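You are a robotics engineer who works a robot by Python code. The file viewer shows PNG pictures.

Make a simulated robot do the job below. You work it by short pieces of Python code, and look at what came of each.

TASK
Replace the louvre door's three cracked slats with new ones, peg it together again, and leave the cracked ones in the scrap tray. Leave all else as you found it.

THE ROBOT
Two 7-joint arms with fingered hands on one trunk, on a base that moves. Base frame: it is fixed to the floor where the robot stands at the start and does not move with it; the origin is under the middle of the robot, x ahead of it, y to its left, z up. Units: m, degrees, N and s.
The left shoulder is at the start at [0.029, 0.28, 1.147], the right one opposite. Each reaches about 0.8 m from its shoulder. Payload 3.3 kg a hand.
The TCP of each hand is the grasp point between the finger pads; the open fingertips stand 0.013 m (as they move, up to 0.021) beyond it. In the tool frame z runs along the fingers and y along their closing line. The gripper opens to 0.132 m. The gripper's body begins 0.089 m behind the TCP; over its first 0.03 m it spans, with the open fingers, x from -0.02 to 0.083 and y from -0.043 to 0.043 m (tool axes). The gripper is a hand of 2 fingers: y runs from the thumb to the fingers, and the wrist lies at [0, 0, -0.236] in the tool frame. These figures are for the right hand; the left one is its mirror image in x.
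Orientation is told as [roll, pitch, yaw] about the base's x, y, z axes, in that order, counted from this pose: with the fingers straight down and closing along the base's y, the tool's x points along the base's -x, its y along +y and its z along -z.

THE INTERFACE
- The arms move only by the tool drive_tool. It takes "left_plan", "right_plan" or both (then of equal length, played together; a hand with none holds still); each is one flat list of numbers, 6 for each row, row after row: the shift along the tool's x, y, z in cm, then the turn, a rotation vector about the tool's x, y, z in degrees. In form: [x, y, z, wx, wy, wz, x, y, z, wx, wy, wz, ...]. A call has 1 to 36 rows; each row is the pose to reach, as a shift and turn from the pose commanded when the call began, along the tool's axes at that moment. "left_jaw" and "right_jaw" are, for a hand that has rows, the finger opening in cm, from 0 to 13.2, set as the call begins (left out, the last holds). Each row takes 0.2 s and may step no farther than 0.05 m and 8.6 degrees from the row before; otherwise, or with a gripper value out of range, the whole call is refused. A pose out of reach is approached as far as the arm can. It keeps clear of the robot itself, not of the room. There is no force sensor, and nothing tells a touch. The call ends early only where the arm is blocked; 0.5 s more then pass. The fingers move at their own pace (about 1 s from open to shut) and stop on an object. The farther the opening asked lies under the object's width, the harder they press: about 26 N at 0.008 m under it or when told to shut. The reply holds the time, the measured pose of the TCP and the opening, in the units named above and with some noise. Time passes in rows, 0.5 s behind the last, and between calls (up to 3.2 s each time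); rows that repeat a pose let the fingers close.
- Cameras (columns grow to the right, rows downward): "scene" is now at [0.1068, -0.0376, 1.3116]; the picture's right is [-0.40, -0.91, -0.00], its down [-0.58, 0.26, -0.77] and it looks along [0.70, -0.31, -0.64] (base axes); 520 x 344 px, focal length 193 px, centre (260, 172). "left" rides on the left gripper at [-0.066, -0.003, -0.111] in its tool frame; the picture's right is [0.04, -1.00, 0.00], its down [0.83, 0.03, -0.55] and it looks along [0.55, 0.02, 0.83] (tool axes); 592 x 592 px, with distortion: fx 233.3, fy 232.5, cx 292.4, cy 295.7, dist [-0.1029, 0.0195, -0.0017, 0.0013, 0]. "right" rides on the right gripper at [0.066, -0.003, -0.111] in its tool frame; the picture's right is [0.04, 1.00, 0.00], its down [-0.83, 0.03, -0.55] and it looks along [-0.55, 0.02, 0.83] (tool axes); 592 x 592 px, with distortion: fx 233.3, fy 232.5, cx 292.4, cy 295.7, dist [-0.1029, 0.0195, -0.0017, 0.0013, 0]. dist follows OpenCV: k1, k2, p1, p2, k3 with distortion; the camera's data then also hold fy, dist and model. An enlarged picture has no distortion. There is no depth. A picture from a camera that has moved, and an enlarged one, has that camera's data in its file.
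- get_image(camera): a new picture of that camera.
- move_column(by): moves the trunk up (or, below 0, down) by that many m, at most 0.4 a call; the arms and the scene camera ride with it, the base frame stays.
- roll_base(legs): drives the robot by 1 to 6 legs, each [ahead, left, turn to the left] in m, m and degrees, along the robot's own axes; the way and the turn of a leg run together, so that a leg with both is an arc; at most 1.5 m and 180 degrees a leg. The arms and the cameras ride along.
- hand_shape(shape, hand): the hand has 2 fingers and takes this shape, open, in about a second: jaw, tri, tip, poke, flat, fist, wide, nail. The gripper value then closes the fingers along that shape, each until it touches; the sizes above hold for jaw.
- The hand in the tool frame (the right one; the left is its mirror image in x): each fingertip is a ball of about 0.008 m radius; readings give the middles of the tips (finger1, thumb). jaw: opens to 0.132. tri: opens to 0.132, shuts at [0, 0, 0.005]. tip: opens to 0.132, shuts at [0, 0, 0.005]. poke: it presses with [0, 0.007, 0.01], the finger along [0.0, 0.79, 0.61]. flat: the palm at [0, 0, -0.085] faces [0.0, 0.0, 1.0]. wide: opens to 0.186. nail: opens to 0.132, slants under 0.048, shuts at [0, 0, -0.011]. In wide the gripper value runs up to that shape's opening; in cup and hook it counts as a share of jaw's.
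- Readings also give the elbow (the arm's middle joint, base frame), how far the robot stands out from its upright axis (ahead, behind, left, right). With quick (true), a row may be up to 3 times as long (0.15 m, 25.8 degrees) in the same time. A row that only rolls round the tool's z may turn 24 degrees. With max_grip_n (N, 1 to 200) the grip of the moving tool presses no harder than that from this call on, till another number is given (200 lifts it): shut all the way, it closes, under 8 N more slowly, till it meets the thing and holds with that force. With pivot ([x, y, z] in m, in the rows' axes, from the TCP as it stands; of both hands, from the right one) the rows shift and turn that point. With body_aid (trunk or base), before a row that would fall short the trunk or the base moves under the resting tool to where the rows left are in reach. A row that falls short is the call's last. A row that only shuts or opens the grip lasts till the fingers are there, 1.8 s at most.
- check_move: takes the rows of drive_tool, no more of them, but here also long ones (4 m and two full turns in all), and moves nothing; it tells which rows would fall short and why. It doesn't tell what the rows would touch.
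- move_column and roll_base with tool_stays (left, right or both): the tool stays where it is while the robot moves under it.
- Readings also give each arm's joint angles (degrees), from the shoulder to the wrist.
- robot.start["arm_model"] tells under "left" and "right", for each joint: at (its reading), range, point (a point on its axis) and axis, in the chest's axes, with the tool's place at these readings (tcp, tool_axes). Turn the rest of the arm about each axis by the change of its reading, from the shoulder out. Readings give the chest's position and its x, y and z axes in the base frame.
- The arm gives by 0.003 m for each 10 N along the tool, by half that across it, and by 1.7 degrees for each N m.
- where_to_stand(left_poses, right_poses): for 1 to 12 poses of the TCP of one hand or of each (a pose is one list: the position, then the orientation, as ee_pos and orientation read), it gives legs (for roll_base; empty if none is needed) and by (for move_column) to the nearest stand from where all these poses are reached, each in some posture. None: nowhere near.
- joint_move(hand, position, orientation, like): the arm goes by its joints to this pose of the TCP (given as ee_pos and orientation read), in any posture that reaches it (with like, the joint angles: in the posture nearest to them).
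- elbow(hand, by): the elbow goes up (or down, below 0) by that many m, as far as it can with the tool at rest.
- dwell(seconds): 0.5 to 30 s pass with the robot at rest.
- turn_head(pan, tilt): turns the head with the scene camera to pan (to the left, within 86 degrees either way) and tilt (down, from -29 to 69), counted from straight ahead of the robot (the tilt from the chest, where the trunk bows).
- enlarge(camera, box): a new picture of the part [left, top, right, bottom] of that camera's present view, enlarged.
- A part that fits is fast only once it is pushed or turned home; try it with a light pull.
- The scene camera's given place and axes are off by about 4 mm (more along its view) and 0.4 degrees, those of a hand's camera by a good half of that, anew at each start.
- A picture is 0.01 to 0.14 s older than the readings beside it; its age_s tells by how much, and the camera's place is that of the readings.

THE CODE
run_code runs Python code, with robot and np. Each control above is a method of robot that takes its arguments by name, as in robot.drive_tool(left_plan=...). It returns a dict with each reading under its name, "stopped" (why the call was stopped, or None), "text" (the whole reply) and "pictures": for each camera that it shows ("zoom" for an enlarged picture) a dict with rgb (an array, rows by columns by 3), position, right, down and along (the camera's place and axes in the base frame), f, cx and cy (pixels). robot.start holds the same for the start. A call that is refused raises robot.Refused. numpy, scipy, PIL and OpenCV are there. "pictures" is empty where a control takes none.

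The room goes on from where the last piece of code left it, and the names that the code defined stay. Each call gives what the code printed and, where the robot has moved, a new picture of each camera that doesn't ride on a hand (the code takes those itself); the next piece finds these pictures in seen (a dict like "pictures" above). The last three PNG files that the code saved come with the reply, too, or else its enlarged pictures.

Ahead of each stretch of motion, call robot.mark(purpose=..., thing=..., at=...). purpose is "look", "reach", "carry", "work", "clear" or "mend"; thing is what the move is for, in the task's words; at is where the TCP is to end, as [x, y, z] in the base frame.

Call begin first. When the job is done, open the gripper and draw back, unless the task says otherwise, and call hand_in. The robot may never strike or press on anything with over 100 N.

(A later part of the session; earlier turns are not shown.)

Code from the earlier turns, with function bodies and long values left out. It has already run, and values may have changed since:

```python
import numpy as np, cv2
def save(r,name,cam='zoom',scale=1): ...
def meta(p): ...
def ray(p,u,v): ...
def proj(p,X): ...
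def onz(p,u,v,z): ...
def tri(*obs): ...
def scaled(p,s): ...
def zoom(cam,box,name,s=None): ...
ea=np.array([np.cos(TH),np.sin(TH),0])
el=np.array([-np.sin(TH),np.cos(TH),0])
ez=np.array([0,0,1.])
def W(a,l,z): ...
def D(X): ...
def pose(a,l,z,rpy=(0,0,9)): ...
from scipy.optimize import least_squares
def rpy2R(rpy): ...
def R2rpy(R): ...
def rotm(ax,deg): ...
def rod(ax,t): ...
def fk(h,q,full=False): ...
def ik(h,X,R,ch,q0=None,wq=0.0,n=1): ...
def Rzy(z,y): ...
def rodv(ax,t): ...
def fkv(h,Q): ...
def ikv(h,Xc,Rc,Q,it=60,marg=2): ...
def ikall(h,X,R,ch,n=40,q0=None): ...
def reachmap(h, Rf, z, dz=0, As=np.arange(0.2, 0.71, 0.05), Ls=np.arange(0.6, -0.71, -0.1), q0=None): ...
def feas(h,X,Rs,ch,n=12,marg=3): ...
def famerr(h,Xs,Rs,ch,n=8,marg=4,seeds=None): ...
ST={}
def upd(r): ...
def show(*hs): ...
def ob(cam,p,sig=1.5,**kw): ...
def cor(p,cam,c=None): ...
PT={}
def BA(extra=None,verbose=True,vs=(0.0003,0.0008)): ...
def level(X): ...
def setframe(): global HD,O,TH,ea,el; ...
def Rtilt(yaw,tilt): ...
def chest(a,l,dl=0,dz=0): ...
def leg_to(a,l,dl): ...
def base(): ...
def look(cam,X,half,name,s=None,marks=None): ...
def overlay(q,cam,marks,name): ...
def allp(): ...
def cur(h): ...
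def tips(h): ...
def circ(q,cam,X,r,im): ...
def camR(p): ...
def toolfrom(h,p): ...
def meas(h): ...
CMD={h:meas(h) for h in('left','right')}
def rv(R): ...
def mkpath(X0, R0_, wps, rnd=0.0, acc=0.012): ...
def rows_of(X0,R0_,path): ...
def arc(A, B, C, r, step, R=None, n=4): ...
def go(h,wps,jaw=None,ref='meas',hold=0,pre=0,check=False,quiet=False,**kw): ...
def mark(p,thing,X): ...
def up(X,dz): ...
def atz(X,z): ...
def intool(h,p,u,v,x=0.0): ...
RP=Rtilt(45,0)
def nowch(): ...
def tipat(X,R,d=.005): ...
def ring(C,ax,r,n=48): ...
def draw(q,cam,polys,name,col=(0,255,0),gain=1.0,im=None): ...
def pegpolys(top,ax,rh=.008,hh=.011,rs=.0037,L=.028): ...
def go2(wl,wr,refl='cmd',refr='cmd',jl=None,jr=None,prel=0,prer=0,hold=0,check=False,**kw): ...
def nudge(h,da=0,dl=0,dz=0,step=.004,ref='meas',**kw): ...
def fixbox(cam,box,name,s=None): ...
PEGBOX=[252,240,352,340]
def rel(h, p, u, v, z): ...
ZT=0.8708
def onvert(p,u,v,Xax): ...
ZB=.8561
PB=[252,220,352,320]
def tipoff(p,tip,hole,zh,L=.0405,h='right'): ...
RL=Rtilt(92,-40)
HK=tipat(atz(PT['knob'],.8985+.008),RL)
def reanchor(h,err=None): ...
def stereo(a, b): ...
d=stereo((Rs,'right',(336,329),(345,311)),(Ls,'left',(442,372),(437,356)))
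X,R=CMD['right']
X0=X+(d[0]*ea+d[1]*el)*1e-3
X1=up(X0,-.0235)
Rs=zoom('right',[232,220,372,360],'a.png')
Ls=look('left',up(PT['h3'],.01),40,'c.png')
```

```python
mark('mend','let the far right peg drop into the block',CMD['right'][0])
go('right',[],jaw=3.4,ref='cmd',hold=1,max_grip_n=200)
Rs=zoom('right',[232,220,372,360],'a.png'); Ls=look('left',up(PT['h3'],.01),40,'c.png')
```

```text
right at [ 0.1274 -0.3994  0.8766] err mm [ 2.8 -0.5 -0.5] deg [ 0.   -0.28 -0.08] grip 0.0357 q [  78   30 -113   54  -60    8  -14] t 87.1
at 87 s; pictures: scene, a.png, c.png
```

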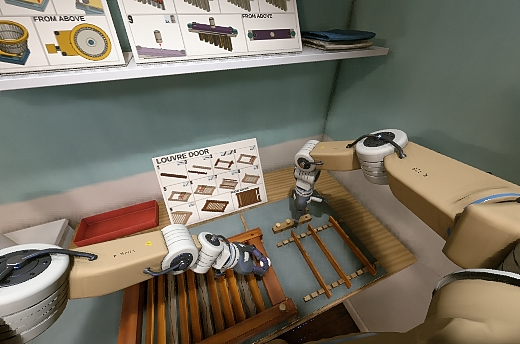

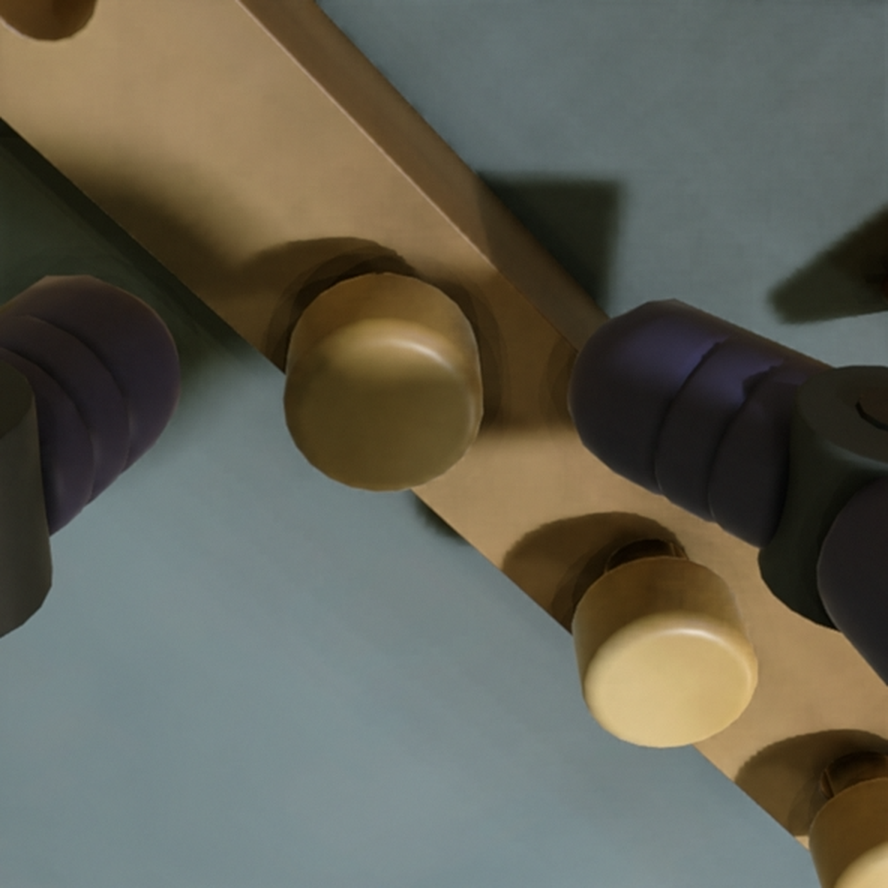

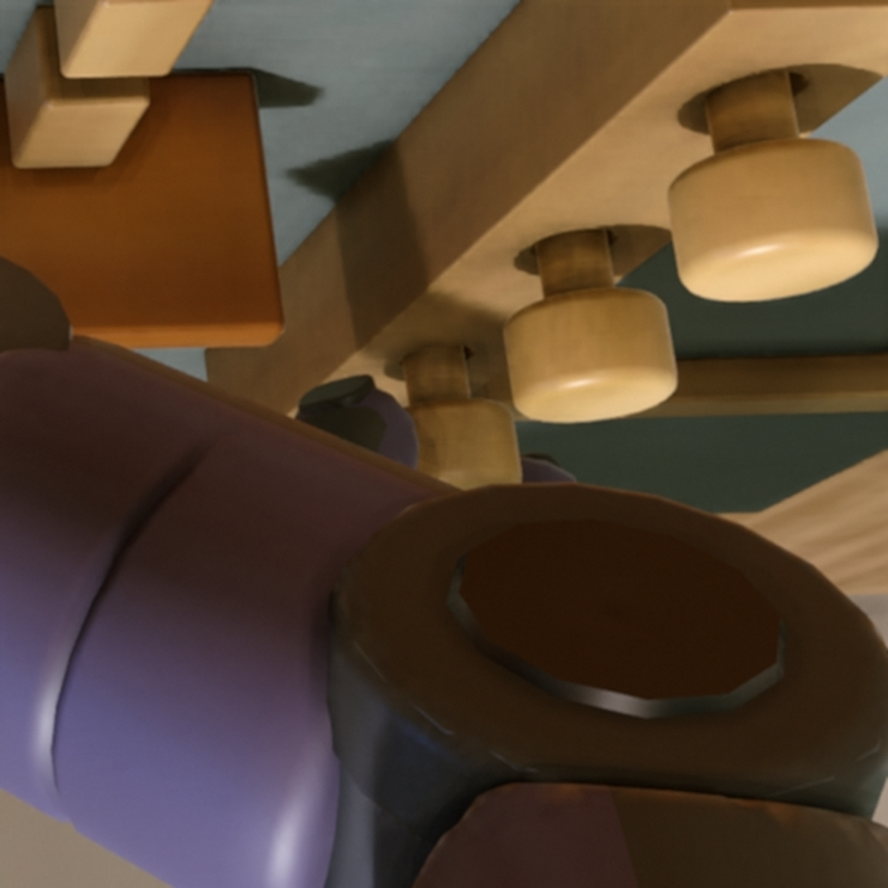

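```python
reanchor('right',(1.5,0,0))
X1=CMD['right'][0]; GN=atz(PT['pNR'],ZT+.0145)
mark('reach','near right peg of the louvre door',GN)
B=atz(X1,.92); C=atz(GN,.92)
wr=arc(X1,B,C,.022,.022,RP)+arc(B,C,up(GN,.016),.018,.04,RP)+[(up(GN,.016),RP,.01)]
go('right',wr,ref='cmd',check=True)
go('right',wr,ref='cmd',hold=2)
Rs=zoom('right',PEGBOX,'a.png'); Ls=look('left',W(-.125,-.2,ZT+.01),60,'b.png')
```

```text
14 every row is in reach
right fingertips at the last pose, as now bent (base frame): [[0.596, -0.438, 0.895], [0.637, -0.468, 0.895]]
right at [-0.1251 -0.1993  0.9027] err mm [-1.7  0.7  1.4] deg [0.01 0.15 0.02] grip 0.0353 q [  79   14 -117  124  -71  -25   66] t 91.3
at 91 s; pictures: scene, a.png, b.png
```

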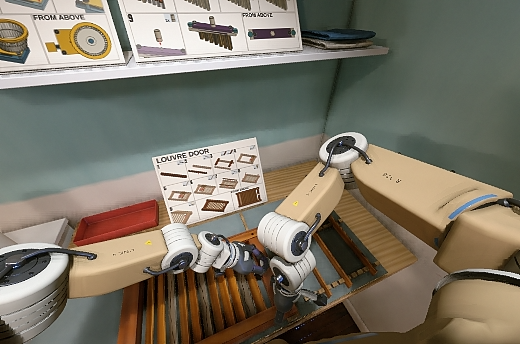

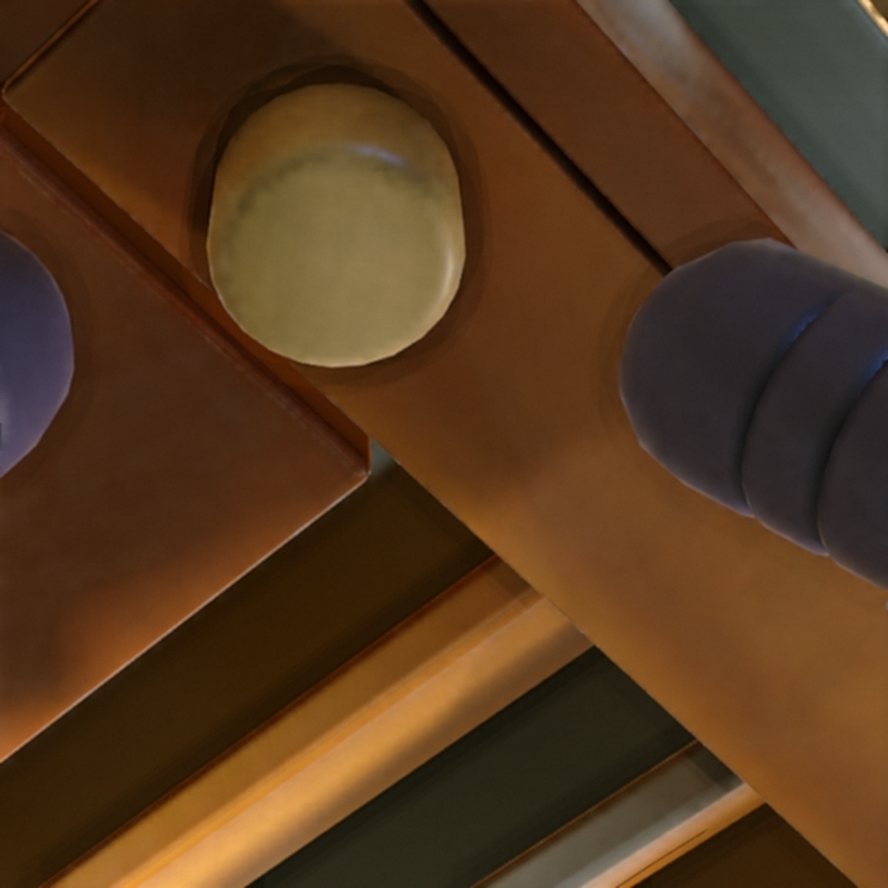

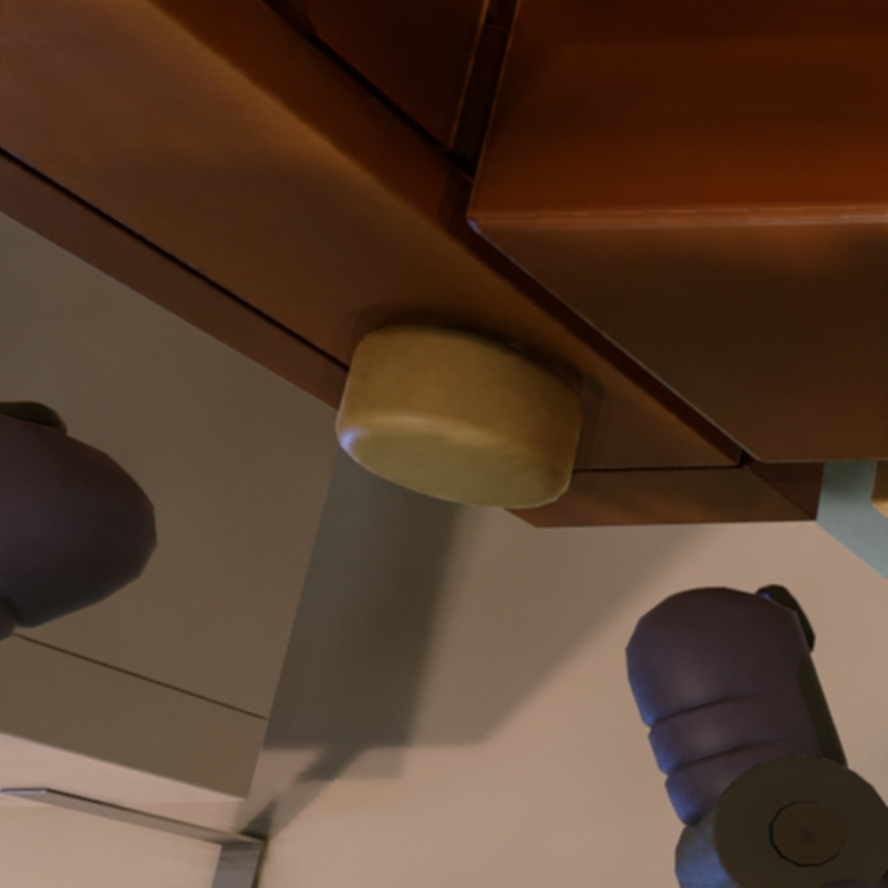

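```python
def headfit(p,uL,uR,vB,h='right',r=.009):
    X,R=toolfrom(h,p); pc=cor(p,h)
    def f(c):
        uv=proj(pc,ring(X+R@c*1e-3,ez,r,360)); return [uv[:,0].min()-uL,uv[:,0].max()-uR,uv[:,1].max()-vB]
    return least_squares(f,[0,0,5.]).x
ref=dict(Rs)
for n,a in [('NL touching',(168,452,496)),('NL regrip',(188,480,502)),('FR above',(208,484,459)),('now',(207,465,367))]:
    print(n,headfit(Rs,*a))
```

```text
NL touching [-1.6925 -1.8196  4.0941]
NL regrip [ 0.0324 -0.3332  0.9204]
FR above [-1.5901  0.4435  8.5815]
now [-1.1273 -0.311  20.093 ]
at 91 s; pictures: none, as the robot has not moved
```

```python
X,R=CMD['right']; G1=X+R@[-.0014,-.0003,.0159]
go('right',[(up(G1,.006),R,.008),(G1,R,.004)],ref='cmd',hold=1)
Rs=zoom('right',PEGBOX,'a.png'); Ls=look('left',W(-.125,-.2,ZT+.01),60,'b.png')
```

```text
right at [-0.1239 -0.1995  0.8844] err mm [-1.6 -0.3 -1. ] deg [ 0.06  0.1  -0.07] grip 0.0356 q [  76   14 -118  120  -69  -27   62] t 92.5
at 92 s; pictures: scene, a.png, b.png
```

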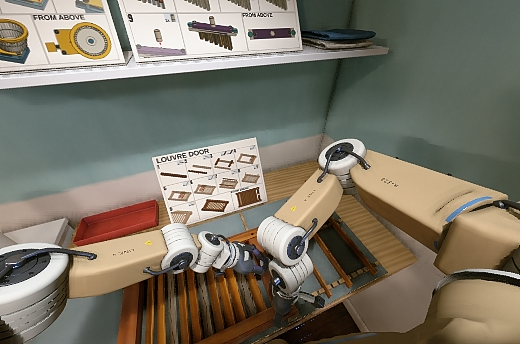

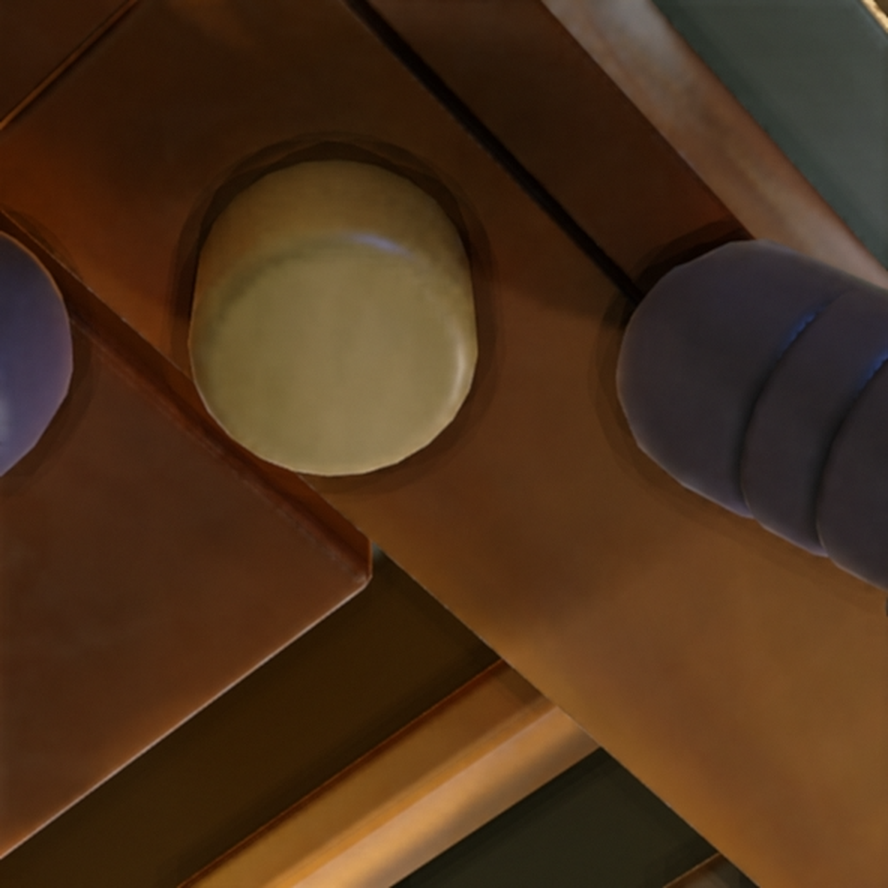

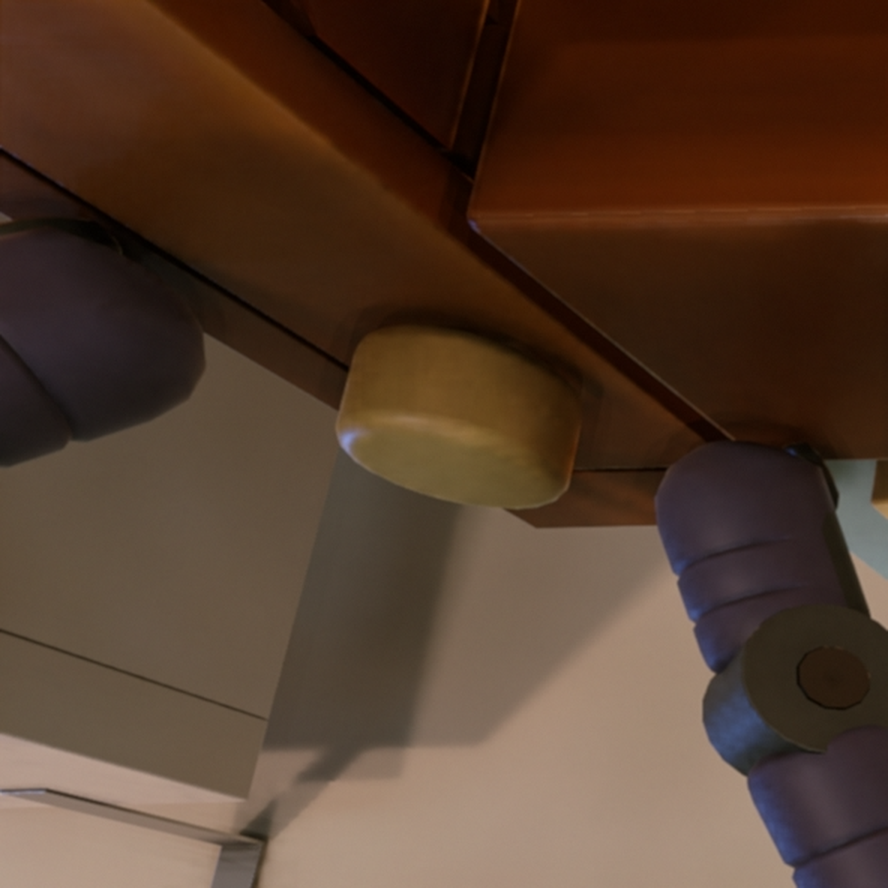

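```python
print(headfit(Rs,190,478,476))
go('right',[],jaw=0,ref='cmd',hold=1,max_grip_n=32); print(ST['right_fingertips'])
Ls=look('left',W(-.125,-.2,ZT+.01),60,'c.png')
mark('work','pull the near right peg',up(G1,.048))
go('right',[(up(G1,.013),R,.003)],ref='cmd',pre=2); print(ST['right_fingertips'],D(meas('left')[0]))
Rs=zoom('right',PEGBOX,'a.png'); Ls=look('left',W(-.125,-.2,ZT+.01),60,'b.png')
```

```text
[ 0.4538 -0.3679  3.3059]
right at [-0.123  -0.1971  0.8852] err mm [-0.7  2.  -0.2] deg [ 0.15  0.22 -0.1 ] grip 0.0134 q [  76   14 -118  120  -69  -27   62] t 94.0
[[0.0, 0.0122, 0.0055], [0.0002, -0.0179, 0.004]]
right at [-0.1202 -0.1944  0.8953] err mm [ 2.1  4.8 -3.1] deg [ 0.49 -0.13 -0.15] grip 0.0115 q [  78   14 -117  122  -70  -26   64] t 95.8
[[0.0005, 0.0065, 0.0025], [0.0001, -0.01, 0.0002]] [-0.0011 -0.1969  0.914 ]
at 96 s; pictures: scene, c.png, a.png, b.png
```

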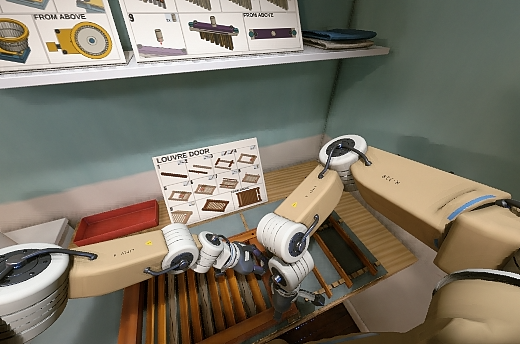

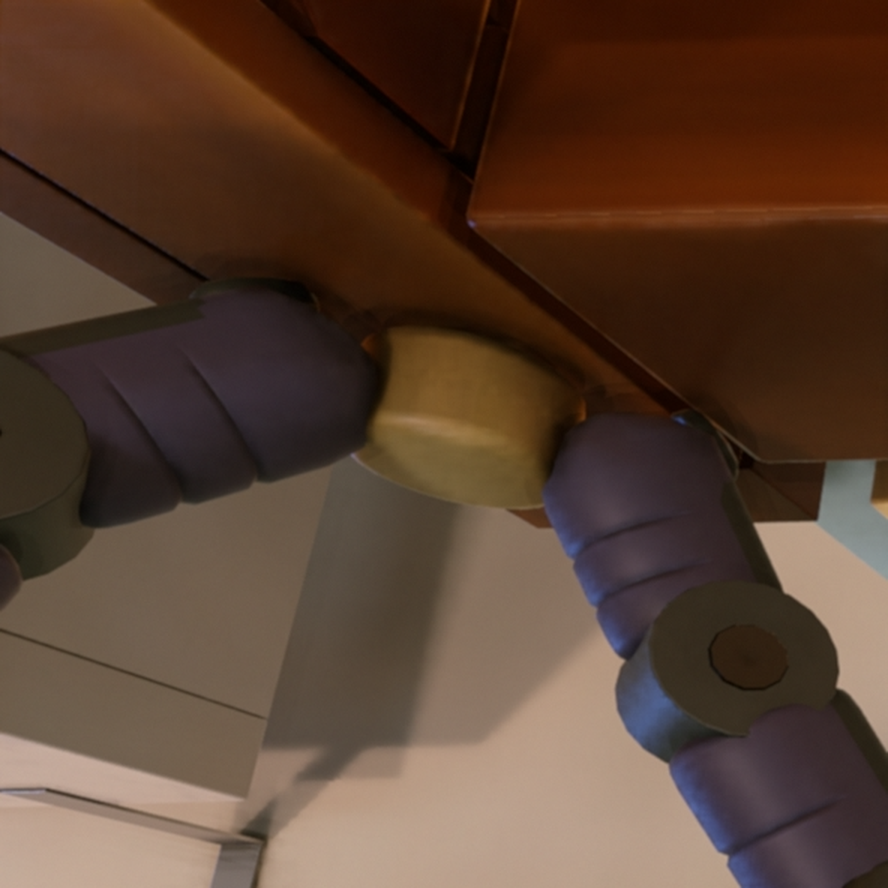

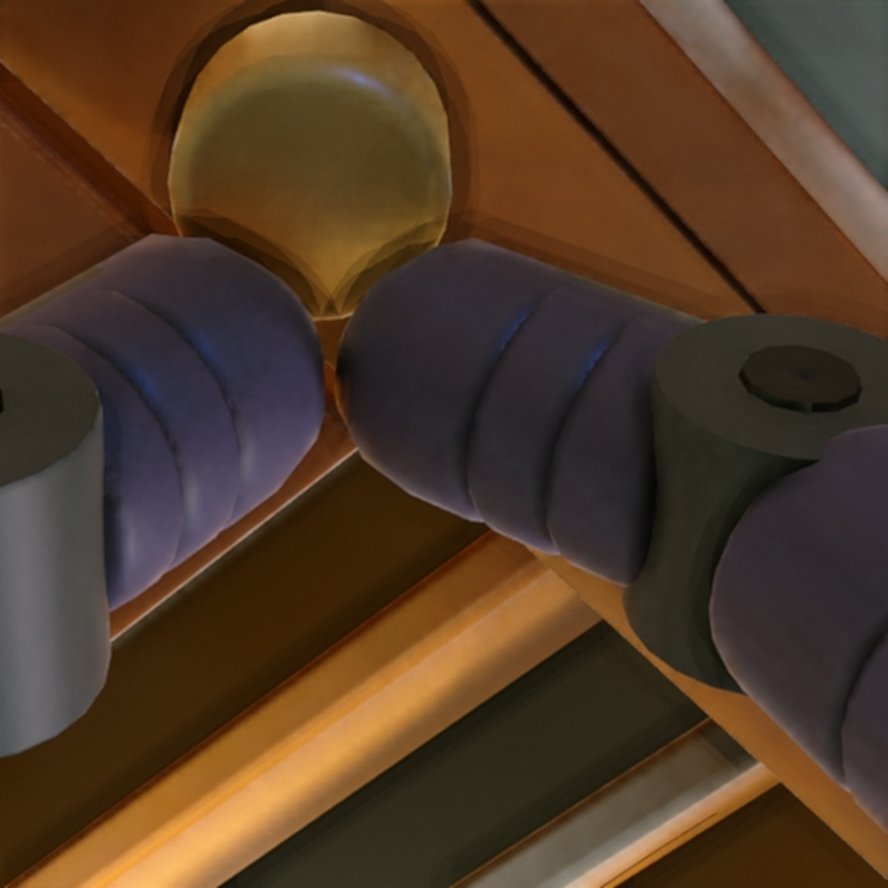

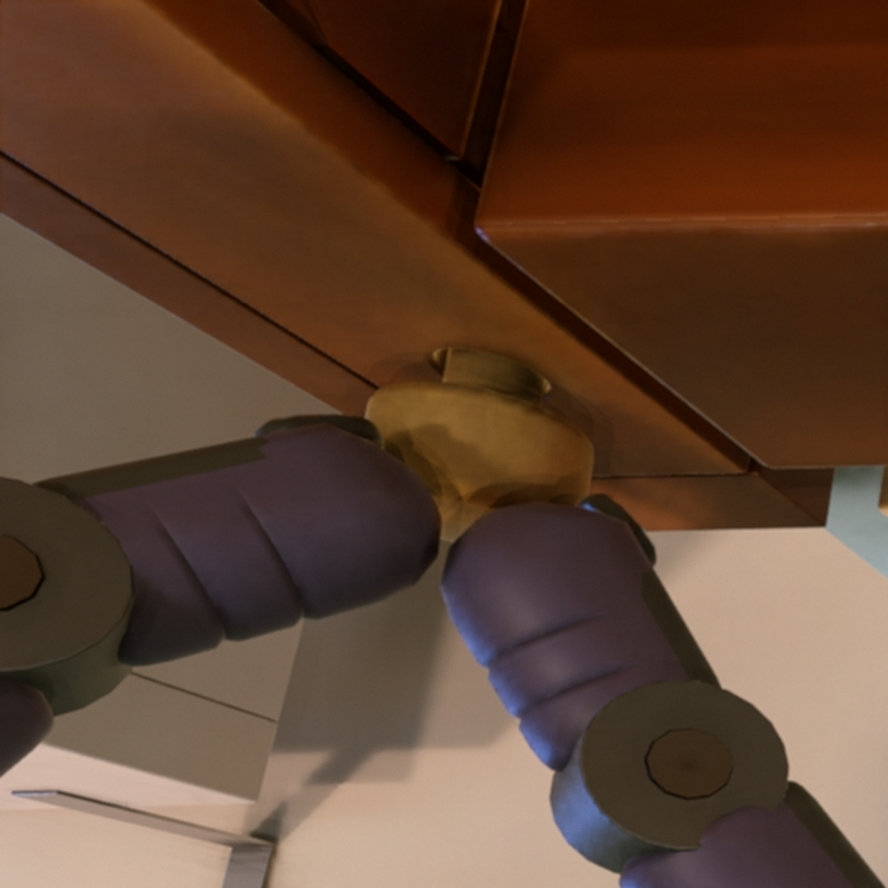

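```python
X,R=CMD['right']; G2=up(G1,.0035)
mark('mend','grip the near right peg again',G2)
go('right',[(G2,R,.004)],jaw=3.2,ref='cmd',pre=3,hold=1,max_grip_n=200)
Rs=zoom('right',PEGBOX,'a.png'); Ls=look('left',W(-.125,-.2,ZT+.01),60,'b.png')
```

```text
right at [-0.1228 -0.2001  0.8867] err mm [-0.5 -0.9 -2.2] deg [-0.04  0.24  0.02] grip 0.0317 q [  77   14 -119  120  -68  -26   62] t 98.0
at 98 s; pictures: scene, a.png, b.png
```

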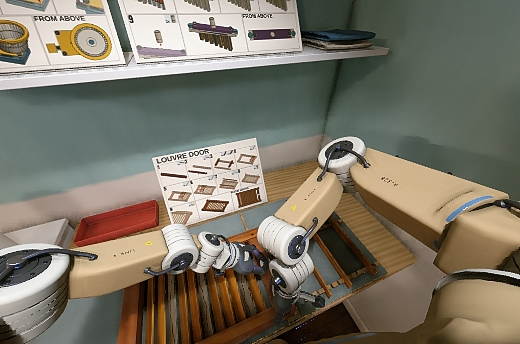

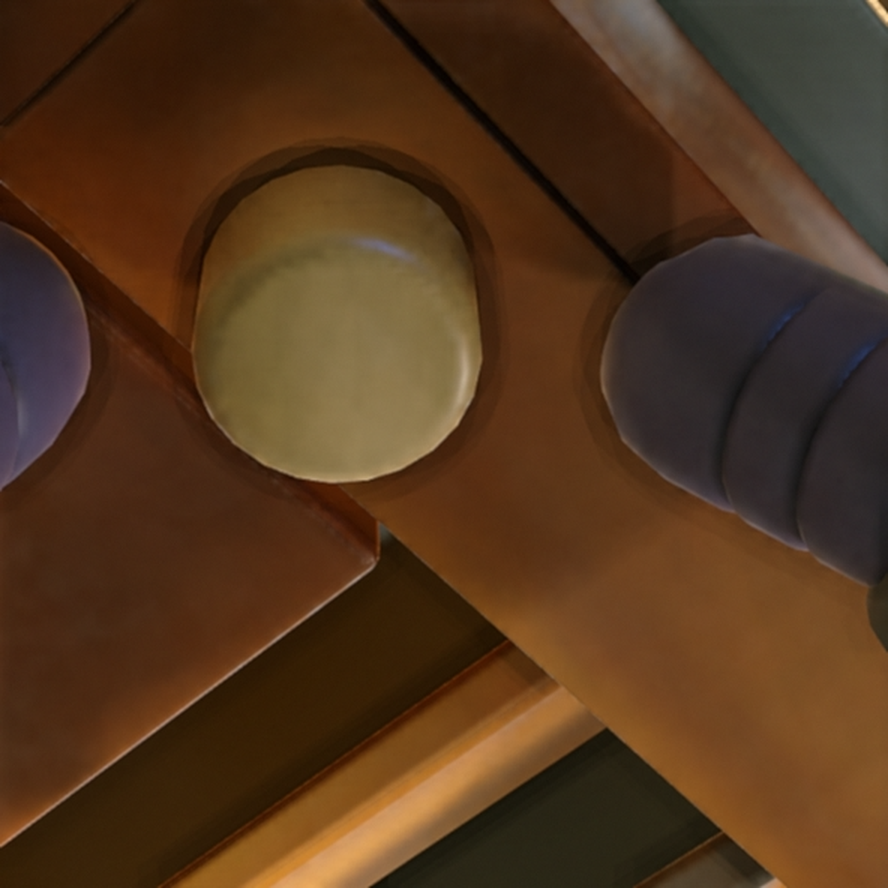

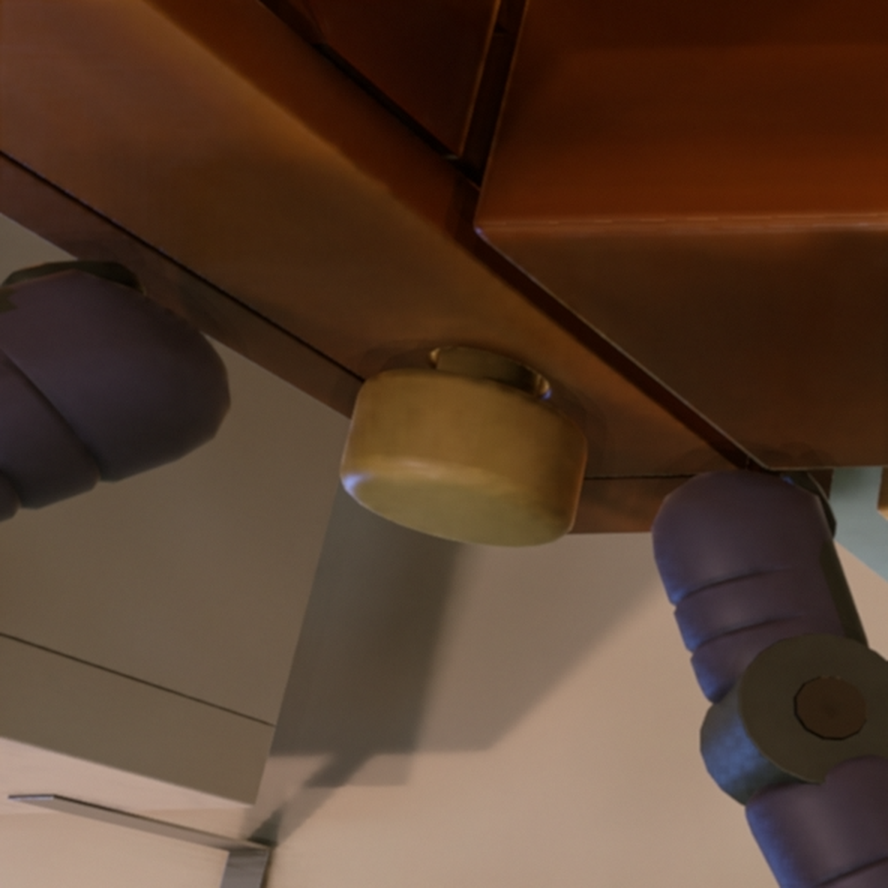

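```python
c=headfit(Rs,192,483,483); print(c)
X,R=CMD['right']; G2=X+R@[(c[0]+.6)*1e-3,c[1]*1e-3,.0018]
go('right',[(G2,R,.003)],ref='cmd')
Rs=zoom('right',PEGBOX,'c.png')
go('right',[],jaw=0,ref='cmd',hold=1,max_grip_n=24); print(ST['right_fingertips'])
Rs=zoom('right',PEGBOX,'a.png'); Ls=look('left',W(-.125,-.2,ZT+.01),60,'b.png')
```

```text
[ 0.8225 -0.1529  1.9615]
right at [-0.123  -0.2002  0.8875] err mm [0.2 0.1 0.4] deg [ 0.17  0.05 -0.07] grip 0.0317 q [  77   14 -119  121  -68  -27   62] t 98.6
right at [-0.1229 -0.2004  0.8851] err mm [ 0.2 -0.1 -2. ] deg [-0.02  0.09 -0.02] grip 0.0139 q [  77   14 -119  120  -68  -27   62] t 100.2
[[0.0, 0.0144, 0.005], [-0.0005, -0.0143, 0.0036]]
at 100 s; pictures: scene, c.png, a.png, b.png
```

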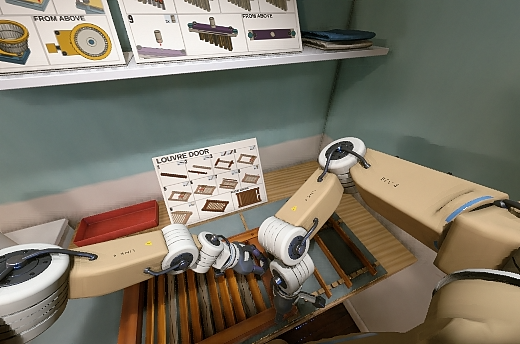

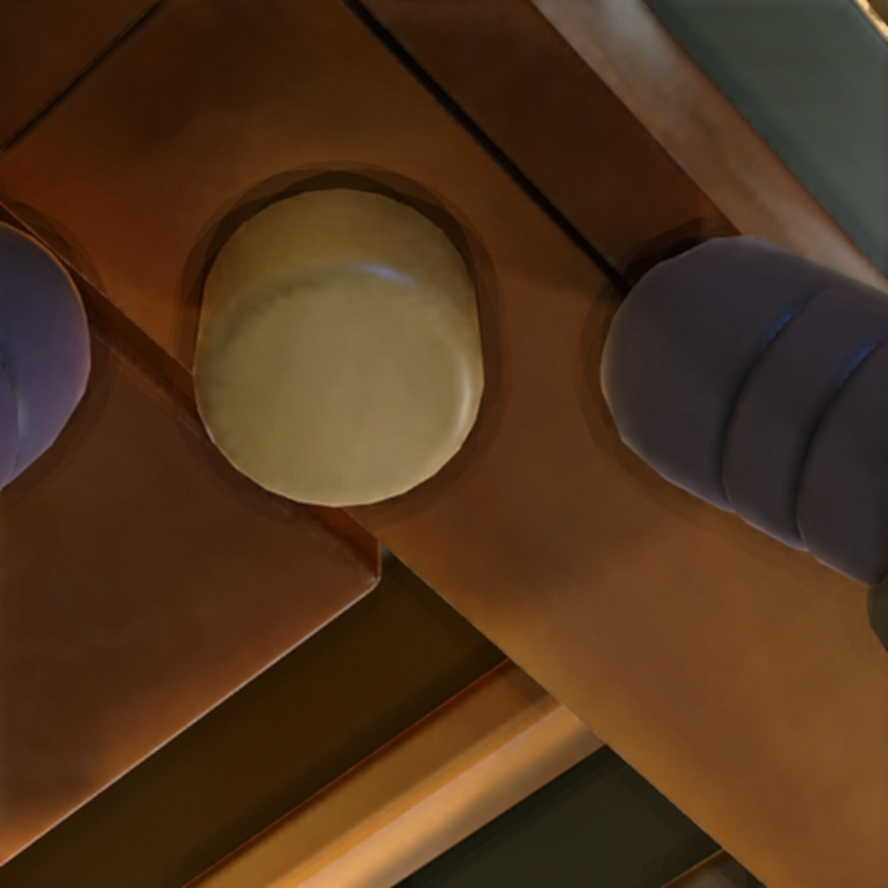

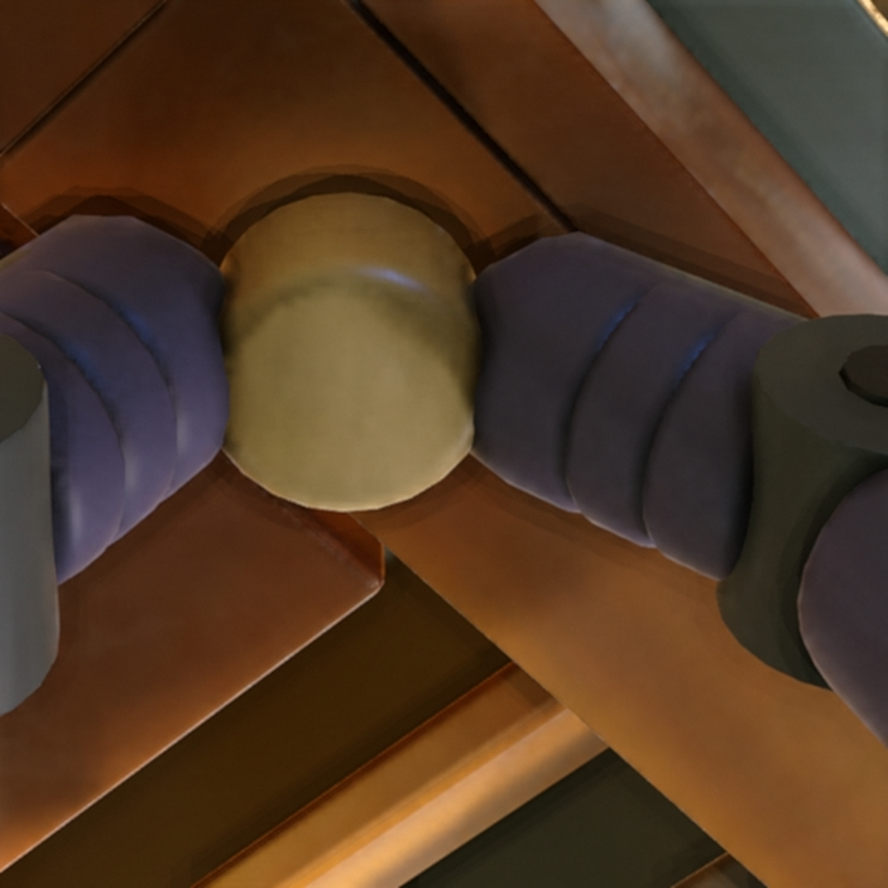

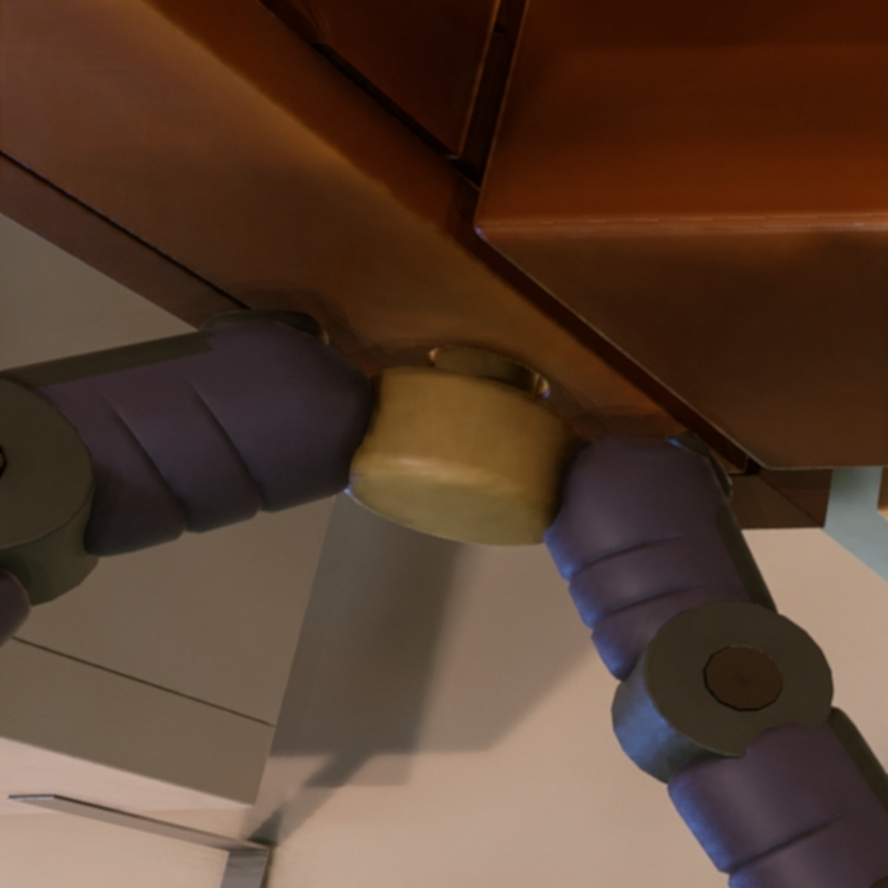

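```python
mark('work','pull the near right peg',up(G2,.045))
go('right',[(up(G2,.012),R,.003)],ref='cmd',pre=1); print(ST['right_fingertips'],D(meas('left')[0]))
Rs=zoom('right',PEGBOX,'a.png'); Ls=look('left',W(-.125,-.2,ZT+.01),60,'b.png')
```

```text
right at [-0.1235 -0.1988  0.9013] err mm [-0.3  1.5  2.2] deg [ 0.19 -0.1   0.04] grip 0.0133 q [  79   14 -117  123  -70  -25   65] t 101.8
[[0.0, 0.0144, 0.005], [-0.0005, -0.0143, 0.0036]] [-0.0019 -0.1981  0.9137]
at 102 s; pictures: scene, a.png, b.png
```

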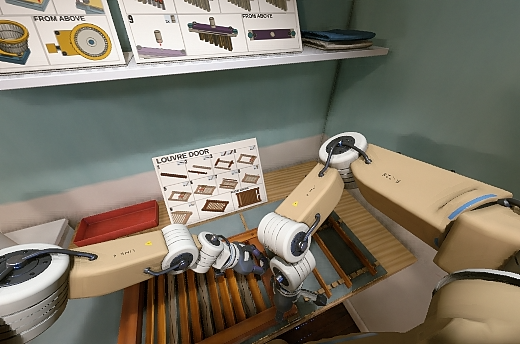

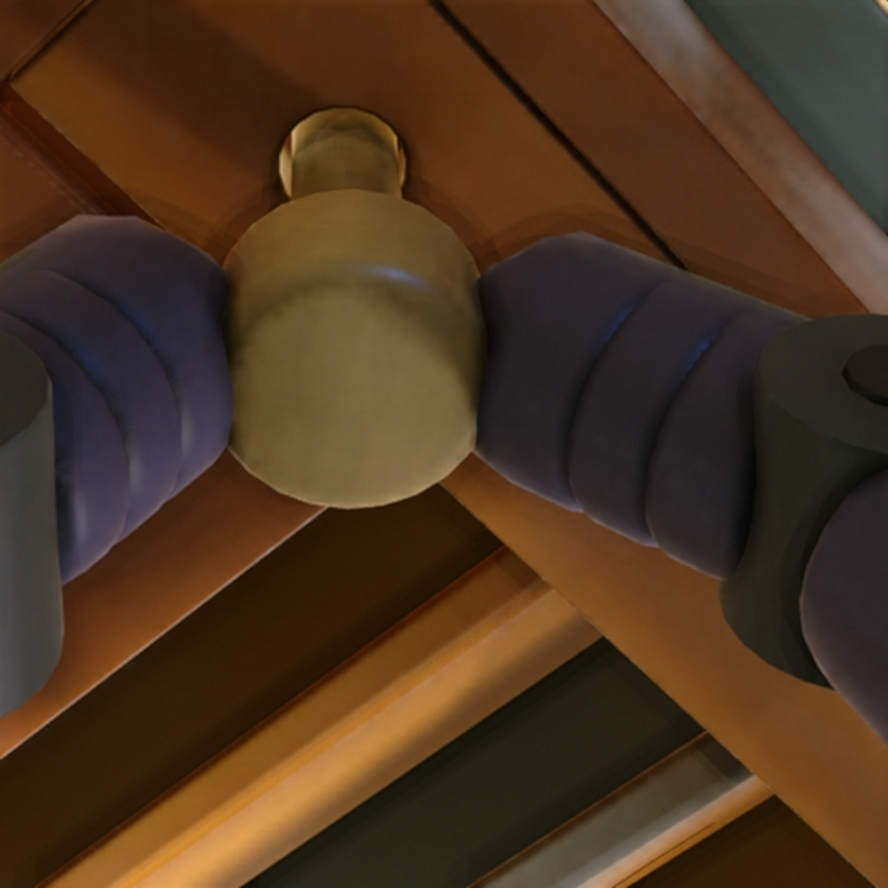

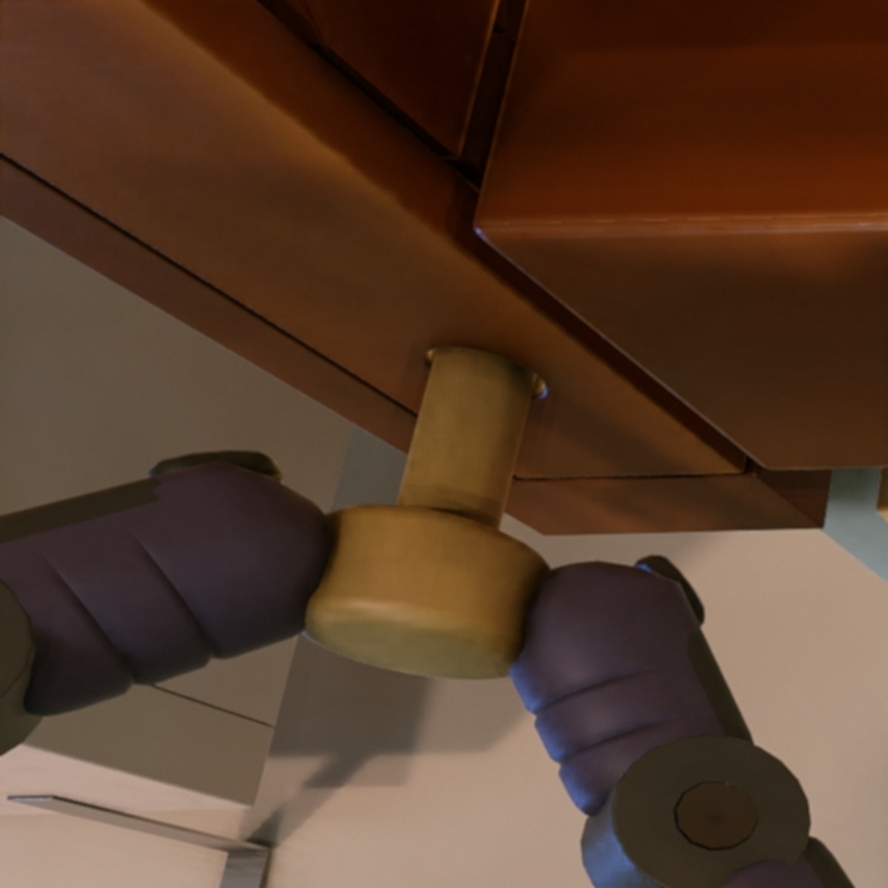

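```python
reanchor('right',(-.3,.5,-.5))
A0=CMD['right'][0]; tipT=np.array([-.0005,.0003,.0385])
H4=atz(PT['h4'],ZB+.004)-RP@tipT
B=atz(A0,.942); C=atz(H4,.942)
wr=[(atz(A0,.925),RP,.012)]+arc(atz(A0,.925),B,C,.017,.02,RP)+arc(B,C,H4,.025,.04,RP)+[(H4,RP,.01)]
wl=[(up(HK,.025),RL,.008)]
mark('carry','near right peg to the peg block',up(H4,-.022))
go2(wl,wr,prel=4,hold=3)
Rs=zoom('right',PB,'a.png'); Ss=look('scene',up(PT['h4'],.01),14,'b.png'); Ls=look('left',up(PT['h4'],.01),40,'c.png')
```

```text
left at [-0.0009 -0.1966  0.9366] err mm [-1.3 -0.7  1.3] deg [ 0.03  0.08 -0.13] grip 0.0 q [  76   -8 -115   73  -24    0  -11] t 106.6
right at [ 0.1291 -0.4416  0.899 ] err mm [ 0.4 -0.9  0.4] deg [ 0.04  0.08 -0.  ] grip 0.0128 q [  86   33 -125   57  -55   16  -12] t 106.6
at 107 s; pictures: scene, a.png, b.png, c.png
```

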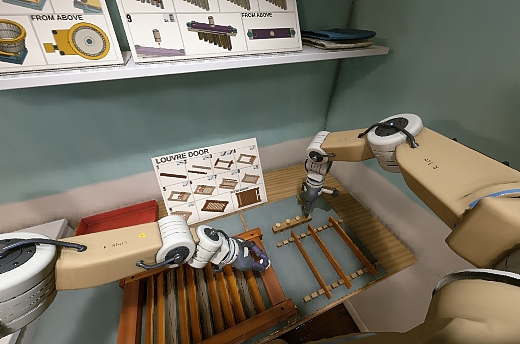

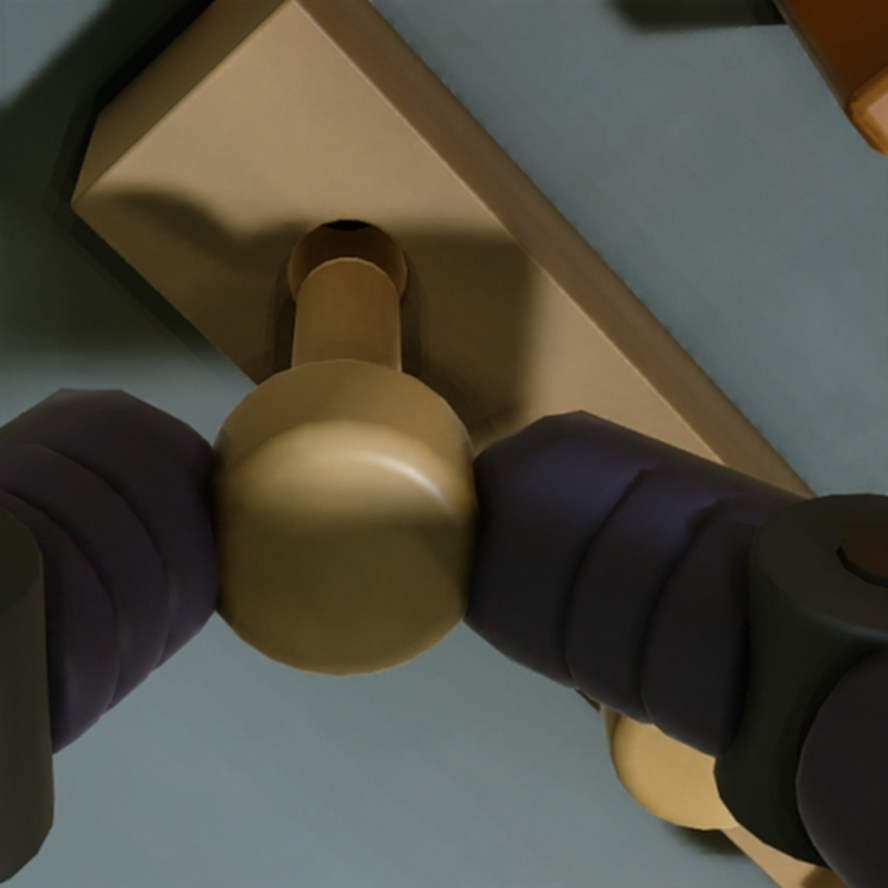

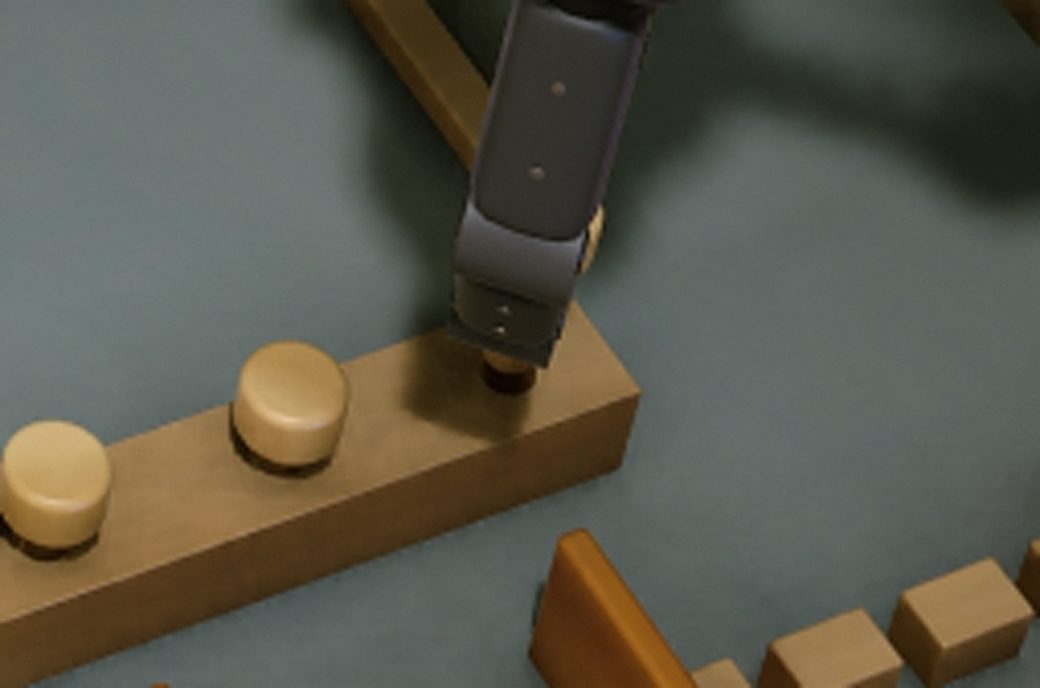

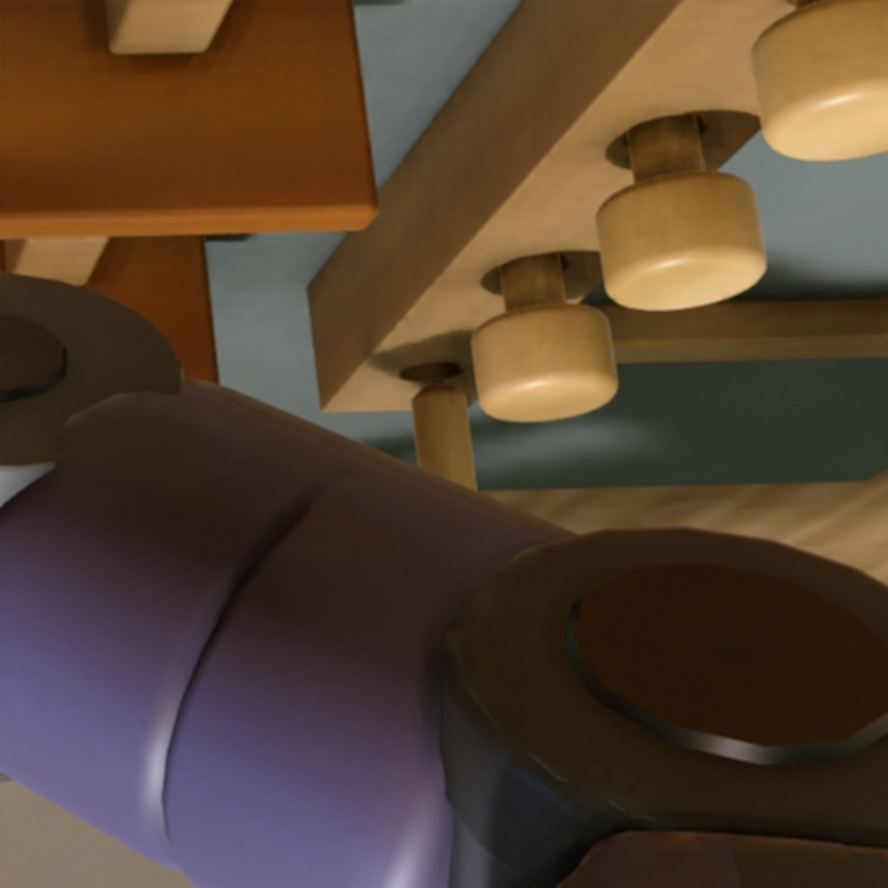

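```python
d=stereo((Rs,'right',(348,307),(347,274)),(Ls,'left',(439,391),(430,373)))
X,R=CMD['right']; X0=X+(d[0]*ea+d[1]*el)*1e-3; X1=up(X0,d[2]*1e-3-.014)
go('right',[(up(X0,-.0015),R,.002),(up(X0,-.007),R,.003),(X1,R,.005)],ref='cmd',max_grip_n=15)
Rs=zoom('right',PB,'a.png')
```

```text
hole-tip [-0.77 -1.02 -3.37] hole [ 0.1291 -0.4416  0.8544] [0.0006, 0.0006] [0.0007, 0.0007]
right at [ 0.127  -0.4431  0.8811] err mm [-1.  -1.4 -0.1] deg [ 0.1   0.14 -0.03] grip 0.0134 q [  83   32 -125   54  -53   16  -13] t 108.1
at 108 s; pictures: scene, a.png
```

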